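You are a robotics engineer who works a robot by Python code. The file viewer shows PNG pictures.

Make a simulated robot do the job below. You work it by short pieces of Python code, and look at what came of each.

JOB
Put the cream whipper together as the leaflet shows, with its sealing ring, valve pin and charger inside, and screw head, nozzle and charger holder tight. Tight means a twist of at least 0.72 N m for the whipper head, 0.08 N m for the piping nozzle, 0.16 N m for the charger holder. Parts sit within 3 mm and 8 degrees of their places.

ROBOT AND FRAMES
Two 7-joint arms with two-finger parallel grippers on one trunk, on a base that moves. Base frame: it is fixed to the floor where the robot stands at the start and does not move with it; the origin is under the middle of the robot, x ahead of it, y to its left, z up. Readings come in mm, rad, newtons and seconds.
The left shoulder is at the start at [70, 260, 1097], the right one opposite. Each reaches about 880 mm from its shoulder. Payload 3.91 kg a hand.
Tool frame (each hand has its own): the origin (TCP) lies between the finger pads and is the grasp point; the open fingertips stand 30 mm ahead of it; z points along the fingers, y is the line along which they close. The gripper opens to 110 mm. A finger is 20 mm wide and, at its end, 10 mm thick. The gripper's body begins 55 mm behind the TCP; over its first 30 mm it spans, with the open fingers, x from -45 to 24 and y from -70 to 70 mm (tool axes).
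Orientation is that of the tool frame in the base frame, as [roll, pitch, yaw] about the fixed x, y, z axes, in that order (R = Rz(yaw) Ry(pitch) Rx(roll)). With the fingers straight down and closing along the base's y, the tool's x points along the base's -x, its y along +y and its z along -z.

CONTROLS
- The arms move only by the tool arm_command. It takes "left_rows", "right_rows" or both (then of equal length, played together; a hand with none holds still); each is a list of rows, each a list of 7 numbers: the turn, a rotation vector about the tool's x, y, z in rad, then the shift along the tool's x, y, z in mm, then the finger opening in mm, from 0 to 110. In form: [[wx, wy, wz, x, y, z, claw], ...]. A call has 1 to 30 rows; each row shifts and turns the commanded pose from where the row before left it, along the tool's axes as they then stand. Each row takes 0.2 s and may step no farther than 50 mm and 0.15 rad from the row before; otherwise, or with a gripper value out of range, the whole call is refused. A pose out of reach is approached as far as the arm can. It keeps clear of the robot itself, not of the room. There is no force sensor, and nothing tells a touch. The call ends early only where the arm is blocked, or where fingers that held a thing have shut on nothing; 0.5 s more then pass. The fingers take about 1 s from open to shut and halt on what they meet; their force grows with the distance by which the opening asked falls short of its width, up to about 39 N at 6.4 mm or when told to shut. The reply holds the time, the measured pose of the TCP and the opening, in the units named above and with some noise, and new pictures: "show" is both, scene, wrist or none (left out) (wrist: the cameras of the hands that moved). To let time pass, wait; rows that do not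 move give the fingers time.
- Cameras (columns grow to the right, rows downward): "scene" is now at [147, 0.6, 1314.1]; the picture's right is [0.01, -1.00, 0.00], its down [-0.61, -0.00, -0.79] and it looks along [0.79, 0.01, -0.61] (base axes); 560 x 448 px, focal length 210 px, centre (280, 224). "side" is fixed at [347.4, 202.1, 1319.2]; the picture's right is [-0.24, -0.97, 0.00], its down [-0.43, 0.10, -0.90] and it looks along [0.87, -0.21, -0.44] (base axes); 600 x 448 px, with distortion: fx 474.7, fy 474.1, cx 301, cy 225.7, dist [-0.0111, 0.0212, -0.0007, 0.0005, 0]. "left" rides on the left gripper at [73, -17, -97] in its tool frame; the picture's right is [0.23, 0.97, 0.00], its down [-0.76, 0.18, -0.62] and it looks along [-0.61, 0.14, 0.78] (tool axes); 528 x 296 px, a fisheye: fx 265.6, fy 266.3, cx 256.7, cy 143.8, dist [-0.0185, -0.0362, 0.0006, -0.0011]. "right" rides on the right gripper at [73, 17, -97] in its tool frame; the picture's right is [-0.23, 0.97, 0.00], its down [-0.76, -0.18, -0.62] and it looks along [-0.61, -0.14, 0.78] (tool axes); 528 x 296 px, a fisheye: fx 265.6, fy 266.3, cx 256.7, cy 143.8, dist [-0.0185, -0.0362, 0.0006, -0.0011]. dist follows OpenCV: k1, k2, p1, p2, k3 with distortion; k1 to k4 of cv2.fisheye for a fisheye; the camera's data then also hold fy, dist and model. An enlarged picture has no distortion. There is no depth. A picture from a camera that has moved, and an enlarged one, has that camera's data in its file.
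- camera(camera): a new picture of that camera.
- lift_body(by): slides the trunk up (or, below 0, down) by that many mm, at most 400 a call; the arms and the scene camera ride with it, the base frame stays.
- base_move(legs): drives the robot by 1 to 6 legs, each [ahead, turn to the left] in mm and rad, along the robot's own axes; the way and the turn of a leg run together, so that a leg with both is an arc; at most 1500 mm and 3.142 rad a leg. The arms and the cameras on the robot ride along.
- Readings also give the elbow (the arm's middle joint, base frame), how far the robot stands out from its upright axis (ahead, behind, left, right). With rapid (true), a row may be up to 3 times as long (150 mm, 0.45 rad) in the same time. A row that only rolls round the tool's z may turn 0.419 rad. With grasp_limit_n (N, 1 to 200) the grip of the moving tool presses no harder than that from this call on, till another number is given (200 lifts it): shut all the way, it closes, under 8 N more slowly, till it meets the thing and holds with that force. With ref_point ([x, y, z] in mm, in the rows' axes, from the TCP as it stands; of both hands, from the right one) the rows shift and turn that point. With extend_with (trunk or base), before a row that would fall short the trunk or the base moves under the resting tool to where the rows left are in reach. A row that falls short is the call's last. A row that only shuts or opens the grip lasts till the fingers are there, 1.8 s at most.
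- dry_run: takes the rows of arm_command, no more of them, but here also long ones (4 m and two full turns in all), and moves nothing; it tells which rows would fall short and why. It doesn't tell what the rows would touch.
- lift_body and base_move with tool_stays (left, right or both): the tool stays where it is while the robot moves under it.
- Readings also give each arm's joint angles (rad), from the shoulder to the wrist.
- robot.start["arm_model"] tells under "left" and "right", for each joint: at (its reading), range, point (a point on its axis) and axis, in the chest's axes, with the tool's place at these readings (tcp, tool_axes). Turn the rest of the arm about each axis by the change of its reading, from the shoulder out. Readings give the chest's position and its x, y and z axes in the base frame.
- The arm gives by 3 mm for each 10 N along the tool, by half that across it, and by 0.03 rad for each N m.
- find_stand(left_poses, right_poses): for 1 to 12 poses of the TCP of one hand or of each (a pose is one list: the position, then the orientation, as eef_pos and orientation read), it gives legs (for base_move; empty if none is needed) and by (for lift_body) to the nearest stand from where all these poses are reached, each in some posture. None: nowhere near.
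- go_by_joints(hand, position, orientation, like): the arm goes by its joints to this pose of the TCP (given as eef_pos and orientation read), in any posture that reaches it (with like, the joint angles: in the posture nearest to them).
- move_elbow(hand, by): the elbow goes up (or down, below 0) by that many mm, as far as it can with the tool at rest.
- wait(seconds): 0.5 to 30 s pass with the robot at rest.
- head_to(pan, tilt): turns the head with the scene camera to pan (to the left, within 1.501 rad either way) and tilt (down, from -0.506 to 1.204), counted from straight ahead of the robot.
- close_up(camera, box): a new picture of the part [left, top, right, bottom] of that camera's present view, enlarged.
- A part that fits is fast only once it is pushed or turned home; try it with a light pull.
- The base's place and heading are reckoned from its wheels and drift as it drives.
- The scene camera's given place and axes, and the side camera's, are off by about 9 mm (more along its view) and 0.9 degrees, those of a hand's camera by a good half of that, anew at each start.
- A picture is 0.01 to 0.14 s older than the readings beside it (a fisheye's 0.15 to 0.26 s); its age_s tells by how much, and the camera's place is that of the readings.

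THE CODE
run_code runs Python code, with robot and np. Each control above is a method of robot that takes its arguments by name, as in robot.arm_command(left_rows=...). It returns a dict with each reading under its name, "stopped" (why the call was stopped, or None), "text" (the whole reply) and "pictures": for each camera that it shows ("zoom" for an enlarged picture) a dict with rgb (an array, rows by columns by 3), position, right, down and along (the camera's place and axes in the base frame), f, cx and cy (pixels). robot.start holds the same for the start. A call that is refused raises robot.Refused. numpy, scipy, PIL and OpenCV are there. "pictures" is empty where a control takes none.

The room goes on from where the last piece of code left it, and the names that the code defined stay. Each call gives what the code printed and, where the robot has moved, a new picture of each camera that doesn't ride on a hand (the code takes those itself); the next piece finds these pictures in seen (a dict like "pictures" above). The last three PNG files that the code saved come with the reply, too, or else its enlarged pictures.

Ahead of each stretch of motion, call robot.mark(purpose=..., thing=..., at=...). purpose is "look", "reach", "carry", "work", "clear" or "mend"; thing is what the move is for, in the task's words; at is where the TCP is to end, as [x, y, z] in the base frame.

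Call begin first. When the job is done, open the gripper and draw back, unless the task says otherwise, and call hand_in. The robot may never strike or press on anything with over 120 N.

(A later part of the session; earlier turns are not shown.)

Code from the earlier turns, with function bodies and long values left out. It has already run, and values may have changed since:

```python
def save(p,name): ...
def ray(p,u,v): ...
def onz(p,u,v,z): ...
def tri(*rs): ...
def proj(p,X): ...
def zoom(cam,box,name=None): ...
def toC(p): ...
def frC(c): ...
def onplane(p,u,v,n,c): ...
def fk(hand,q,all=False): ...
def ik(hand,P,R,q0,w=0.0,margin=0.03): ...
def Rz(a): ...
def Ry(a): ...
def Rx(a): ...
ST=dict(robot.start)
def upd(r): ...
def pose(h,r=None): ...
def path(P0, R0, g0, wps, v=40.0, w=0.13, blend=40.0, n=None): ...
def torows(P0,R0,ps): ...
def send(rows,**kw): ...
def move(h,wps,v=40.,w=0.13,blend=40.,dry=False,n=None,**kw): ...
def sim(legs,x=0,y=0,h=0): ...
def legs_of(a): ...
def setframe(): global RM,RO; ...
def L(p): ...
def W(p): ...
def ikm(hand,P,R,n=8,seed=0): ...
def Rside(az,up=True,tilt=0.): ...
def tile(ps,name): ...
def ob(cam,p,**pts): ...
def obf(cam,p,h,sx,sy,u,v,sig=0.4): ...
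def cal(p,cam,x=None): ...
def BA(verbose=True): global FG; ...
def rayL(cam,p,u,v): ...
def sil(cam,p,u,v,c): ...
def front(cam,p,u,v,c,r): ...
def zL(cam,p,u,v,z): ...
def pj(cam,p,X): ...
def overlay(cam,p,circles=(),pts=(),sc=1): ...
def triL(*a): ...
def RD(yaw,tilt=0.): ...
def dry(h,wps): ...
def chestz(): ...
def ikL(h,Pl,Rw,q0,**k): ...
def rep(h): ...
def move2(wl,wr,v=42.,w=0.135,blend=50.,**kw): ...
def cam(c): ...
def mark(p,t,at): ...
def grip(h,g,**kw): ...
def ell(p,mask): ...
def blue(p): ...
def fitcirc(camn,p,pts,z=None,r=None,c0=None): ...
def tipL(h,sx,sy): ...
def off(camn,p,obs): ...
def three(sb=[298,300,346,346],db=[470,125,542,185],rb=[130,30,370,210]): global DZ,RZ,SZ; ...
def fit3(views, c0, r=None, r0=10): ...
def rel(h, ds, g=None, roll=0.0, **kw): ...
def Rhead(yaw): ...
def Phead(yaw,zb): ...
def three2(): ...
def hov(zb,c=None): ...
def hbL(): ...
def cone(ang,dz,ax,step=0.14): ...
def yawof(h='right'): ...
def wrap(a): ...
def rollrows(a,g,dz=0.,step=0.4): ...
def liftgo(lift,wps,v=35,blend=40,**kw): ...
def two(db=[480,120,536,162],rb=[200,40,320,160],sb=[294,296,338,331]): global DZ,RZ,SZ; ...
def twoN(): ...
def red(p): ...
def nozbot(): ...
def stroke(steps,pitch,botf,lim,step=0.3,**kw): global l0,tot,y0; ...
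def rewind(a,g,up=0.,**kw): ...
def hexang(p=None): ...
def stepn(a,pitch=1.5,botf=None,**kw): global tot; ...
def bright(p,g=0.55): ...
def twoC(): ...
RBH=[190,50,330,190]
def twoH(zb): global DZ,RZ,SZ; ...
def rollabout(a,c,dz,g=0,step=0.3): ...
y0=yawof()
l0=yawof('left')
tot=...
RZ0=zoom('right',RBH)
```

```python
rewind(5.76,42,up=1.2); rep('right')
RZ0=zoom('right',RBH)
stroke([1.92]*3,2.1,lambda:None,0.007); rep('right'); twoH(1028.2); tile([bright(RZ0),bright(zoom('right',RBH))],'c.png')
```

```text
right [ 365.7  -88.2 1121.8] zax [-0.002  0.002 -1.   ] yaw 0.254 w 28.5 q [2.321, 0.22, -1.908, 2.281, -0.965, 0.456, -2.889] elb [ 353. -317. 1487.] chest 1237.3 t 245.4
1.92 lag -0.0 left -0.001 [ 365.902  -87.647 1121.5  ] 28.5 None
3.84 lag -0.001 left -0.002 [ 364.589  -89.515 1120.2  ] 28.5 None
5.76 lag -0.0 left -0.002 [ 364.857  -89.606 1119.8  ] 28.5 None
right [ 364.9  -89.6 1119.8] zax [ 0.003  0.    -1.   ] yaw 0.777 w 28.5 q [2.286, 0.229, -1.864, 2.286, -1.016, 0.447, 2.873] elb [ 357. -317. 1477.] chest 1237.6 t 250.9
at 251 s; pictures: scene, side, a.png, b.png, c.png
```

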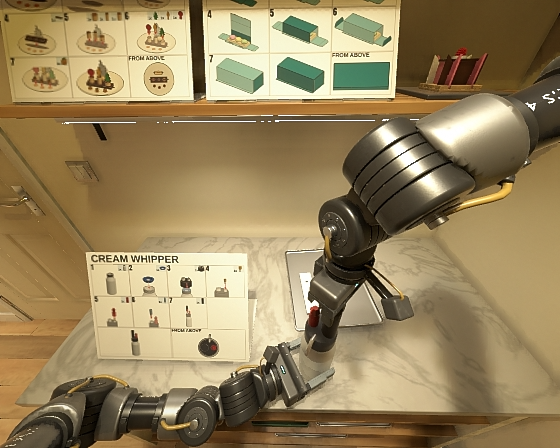

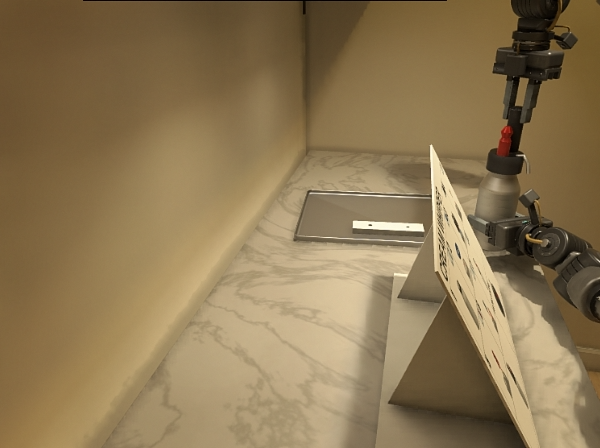

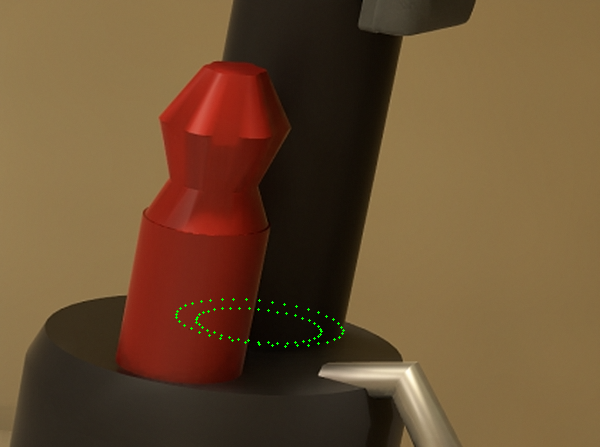

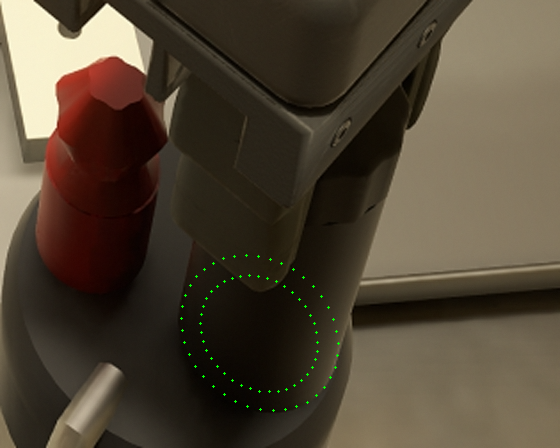

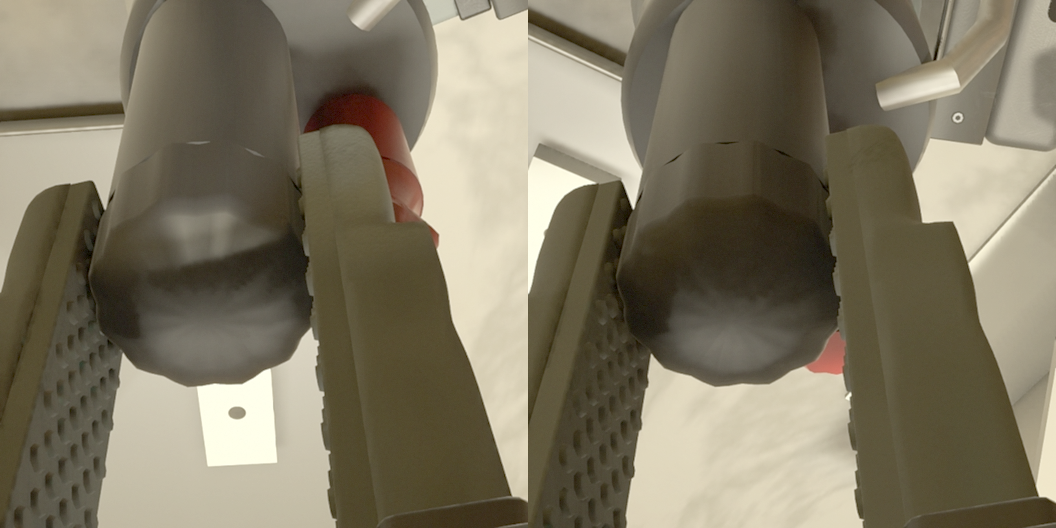

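```python
rewind(3.14,42,up=0.6,grasp_limit_n=34); rep('right')
RZ0=zoom('right',RBH)
stroke([2.1]+[0.12]*8,2.0,lambda:None,0.0105); rep('right'); rep('left'); twoH(1027.6); tile([bright(RZ0),bright(zoom('right',RBH))],'c.png')
```

```text
right [ 363.6  -88.7 1120.6] zax [ 0.002 -0.004 -1.   ] yaw -2.367 w 28.6 q [2.295, 0.223, -1.876, 2.288, -1.002, 0.447, -0.262] elb [ 360. -314. 1479.] chest 1237.8 t 255.4
2.1 lag 0.01 left -0.003 [ 365.271  -88.179 1118.8  ] 28.6 None
2.22 lag 0.015 left -0.012 [ 363.035  -88.16  1119.9  ] 28.3 None
right [ 363.   -88.2 1119.9] zax [ 0.002 -0.006 -1.   ] yaw 1.711 w 28.3 q [2.293, 0.22, -1.878, 2.288, -1.002, 0.443, 1.944] elb [ 358. -312. 1479.] chest 1239.6 t 258.7
left [370.6 -70.9 879.7] zax [ 0.436 -0.891 -0.128] yaw 2.091 w 77.5 q [0.543, 0.463, -1.625, 1.988, 0.386, -0.29, -2.625] elb [254. 403. 935.] chest 1239.6 t 258.7
at 259 s; pictures: scene, side, a.png, b.png, c.png
```

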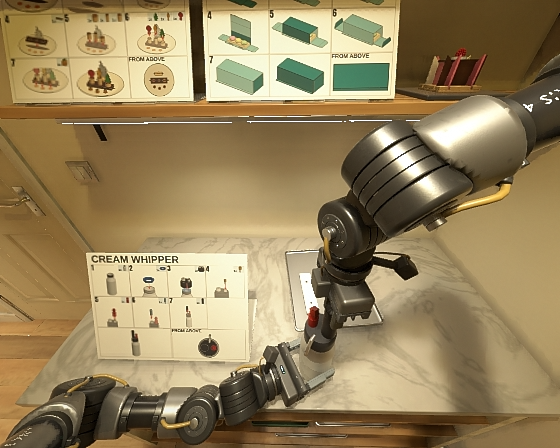

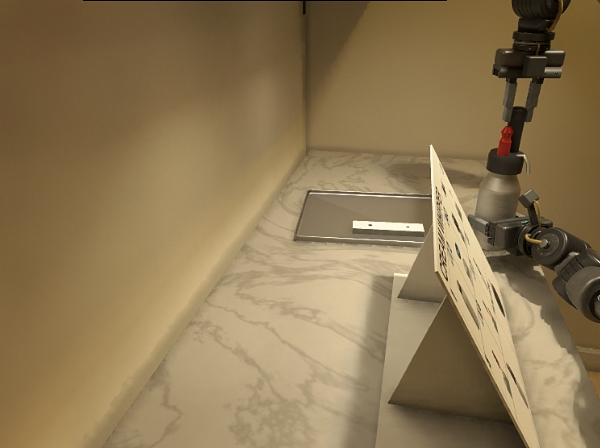

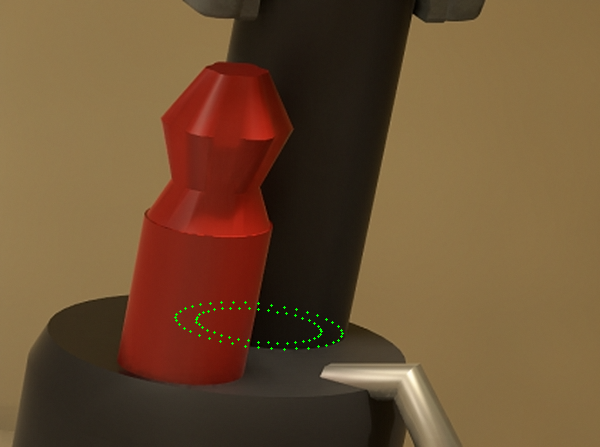

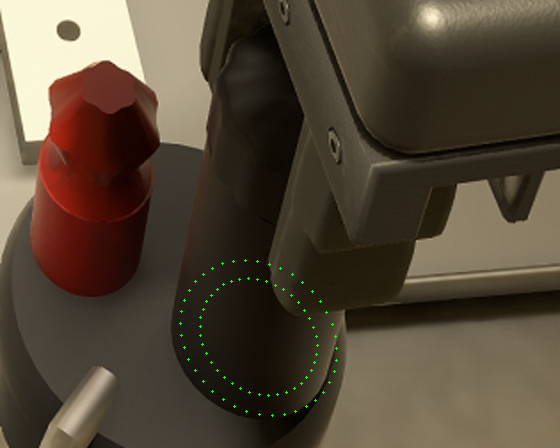

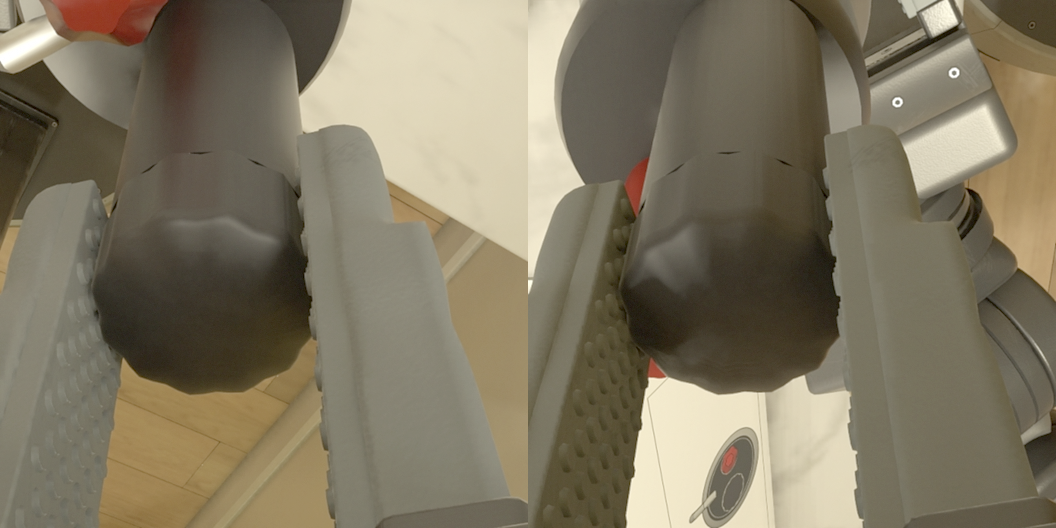

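```python
stepn(0.05,pitch=2.0); rep('right'); rep('left'); tile([bright(RZ0),bright(zoom('right',RBH))],'c.png')
```

```text
2.27 lag 0.02 left -0.009 [ 363.167  -88.429 1119.8  ] 28.9 None
right [ 363.2  -88.4 1119.8] zax [-0.002 -0.004 -1.   ] yaw 1.666 w 28.9 q [2.292, 0.222, -1.876, 2.286, -1.004, 0.445, 1.99] elb [ 361. -315. 1481.] chest 1239.6 t 259.2
left [370.6 -71.  879.6] zax [ 0.439 -0.889 -0.128] yaw 2.086 w 77.5 q [0.545, 0.463, -1.625, 1.99, 0.382, -0.293, -2.623] elb [249. 404. 936.] chest 1239.6 t 259.2
at 259 s; pictures: scene, side, c.png
```

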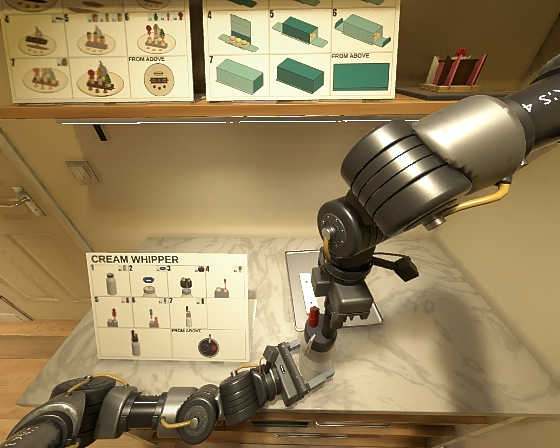

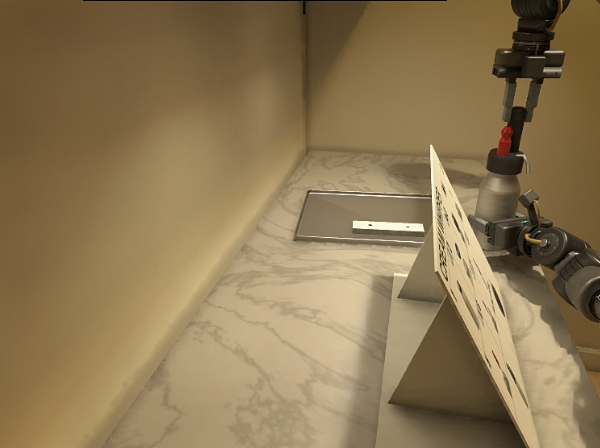

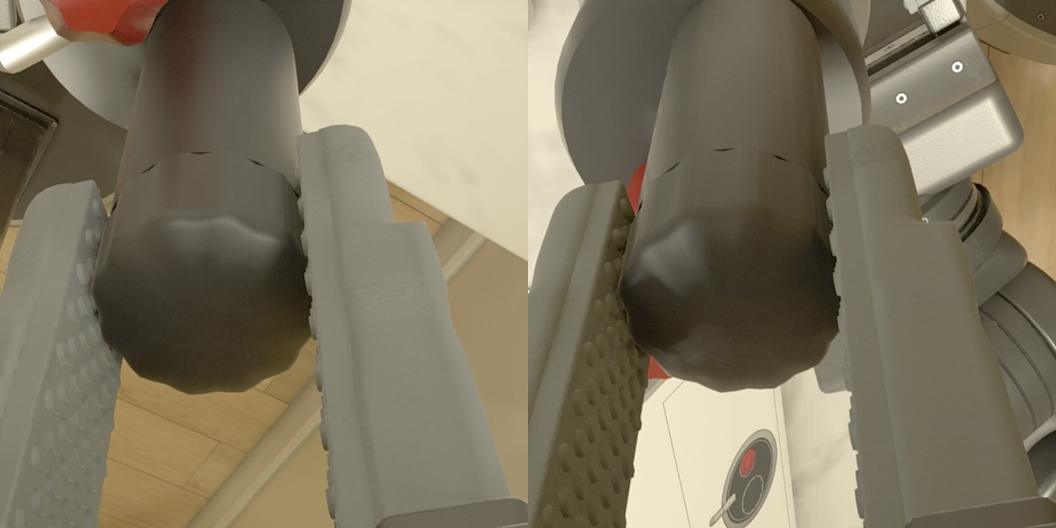

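```python
mark('clear','charger holder',[385,-220,1185])
send({'right':[[0,0,-0.015,0,0,-1,70],[0,0,0,0,0,-1,70],[0,0,0,0,0,-2,70]]},grasp_limit_n=200)
wps=[(W([365,-92,1180]),None,90),(W([385,-220,1185]),None,110)]
print(dry('right',wps)); liftgo([8],wps,v=32,blend=20); rep('right'); rep('left')
P,R=pose('left'); wl=[(P-105*R[:,2]+[0,0,12],None,110)]; print(dry('left',wl))
q=np.array(ST['left_joint angles'])
for P_,R_,g in path(P,R,110,wl): q,e=ikL('left',L(P_),R_,q)
print(q,e,(fk('left',q,True)[2][3]+[0,0,chestz()]).round())
```

```text
every row is in reach
right [ 385.1 -219.5 1184.6] zax [ 0.     0.001 -1.   ] yaw 1.662 w 107.7 q [2.484, 0.586, -1.977, 2.293, -1.164, 0.646, 1.593] elb [ 282. -446. 1495.] chest 1237.9 t 263.3
left [370.9 -71.1 879.5] zax [ 0.449 -0.884 -0.131] yaw 2.079 w 77.5 q [0.539, 0.459, -1.623, 1.995, 0.394, -0.309, -2.637] elb [250. 401. 934.] chest 1237.9 t 263.3
every row is in reach
[ 0.476  0.735 -1.655  2.249  0.439 -0.255 -2.72 ] 1.8615338600424033e-05 [206. 491. 969.]
at 263 s; pictures: scene, side
```

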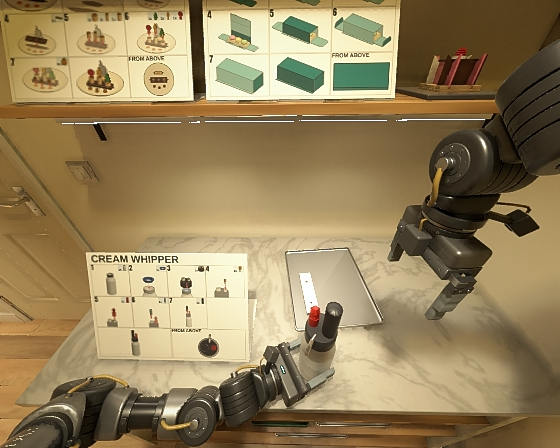

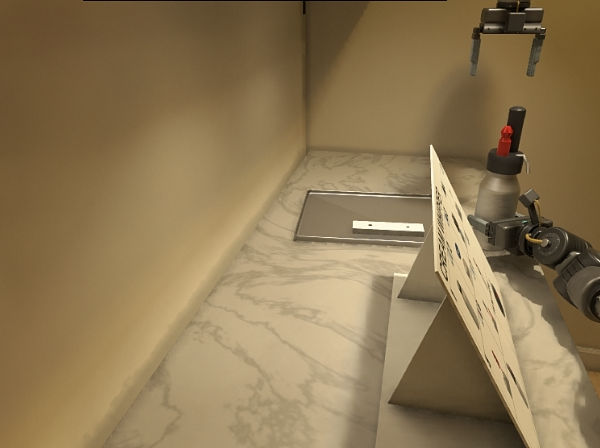

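```python
mark('clear','bottle',L(wl[0][0]))
grip('left',110); move('left',wl,v=25); rep('left')
A1=zoom('side',[440,98,580,258]); A2=zoom('scene',[275,292,365,395]); save(bright(A1,0.8),'a.png'); save(A2,'b.png'); save(bright(zoom('side',[480,130,540,180]),0.55),'c.png')
```

```text
left [322.4  21.4 906.8] zax [ 0.45  -0.884 -0.128] yaw 2.019 w 109.6 q [0.457, 0.737, -1.637, 2.257, 0.429, -0.255, -2.737] elb [203. 492. 964.] chest 1237.9 t 266.2
at 266 s; pictures: scene, side, a.png, b.png, c.png
```

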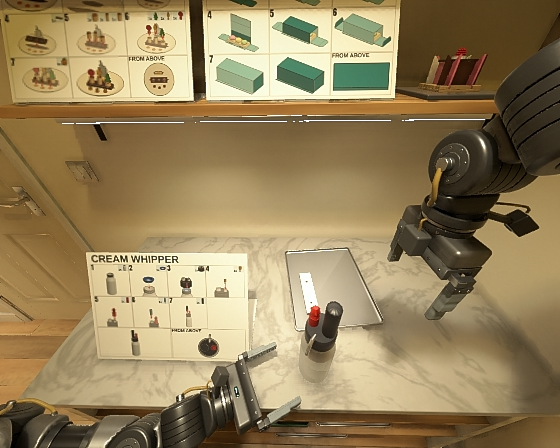

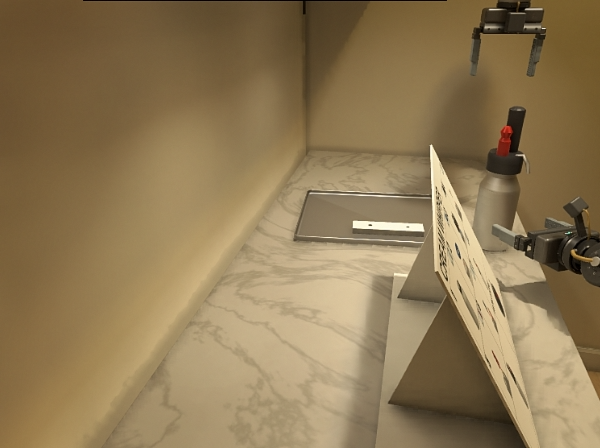

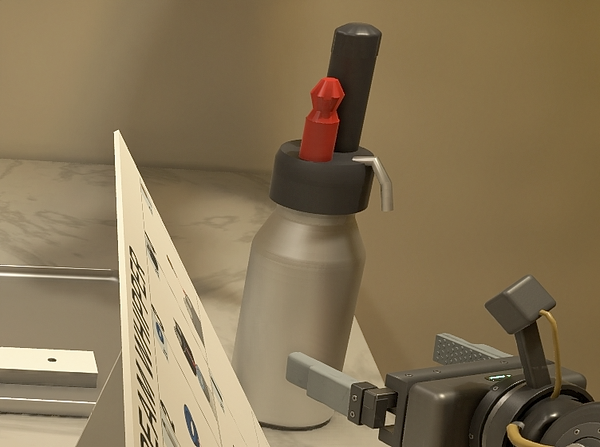

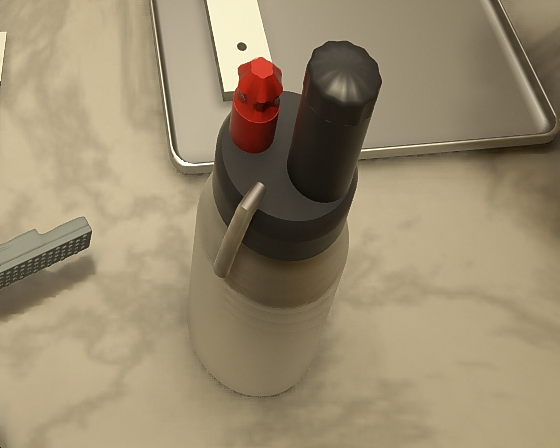

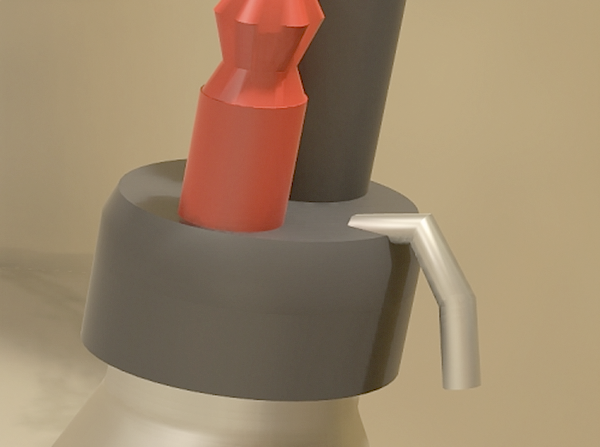

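Request:
hand_in()

```text
Handed in.
```

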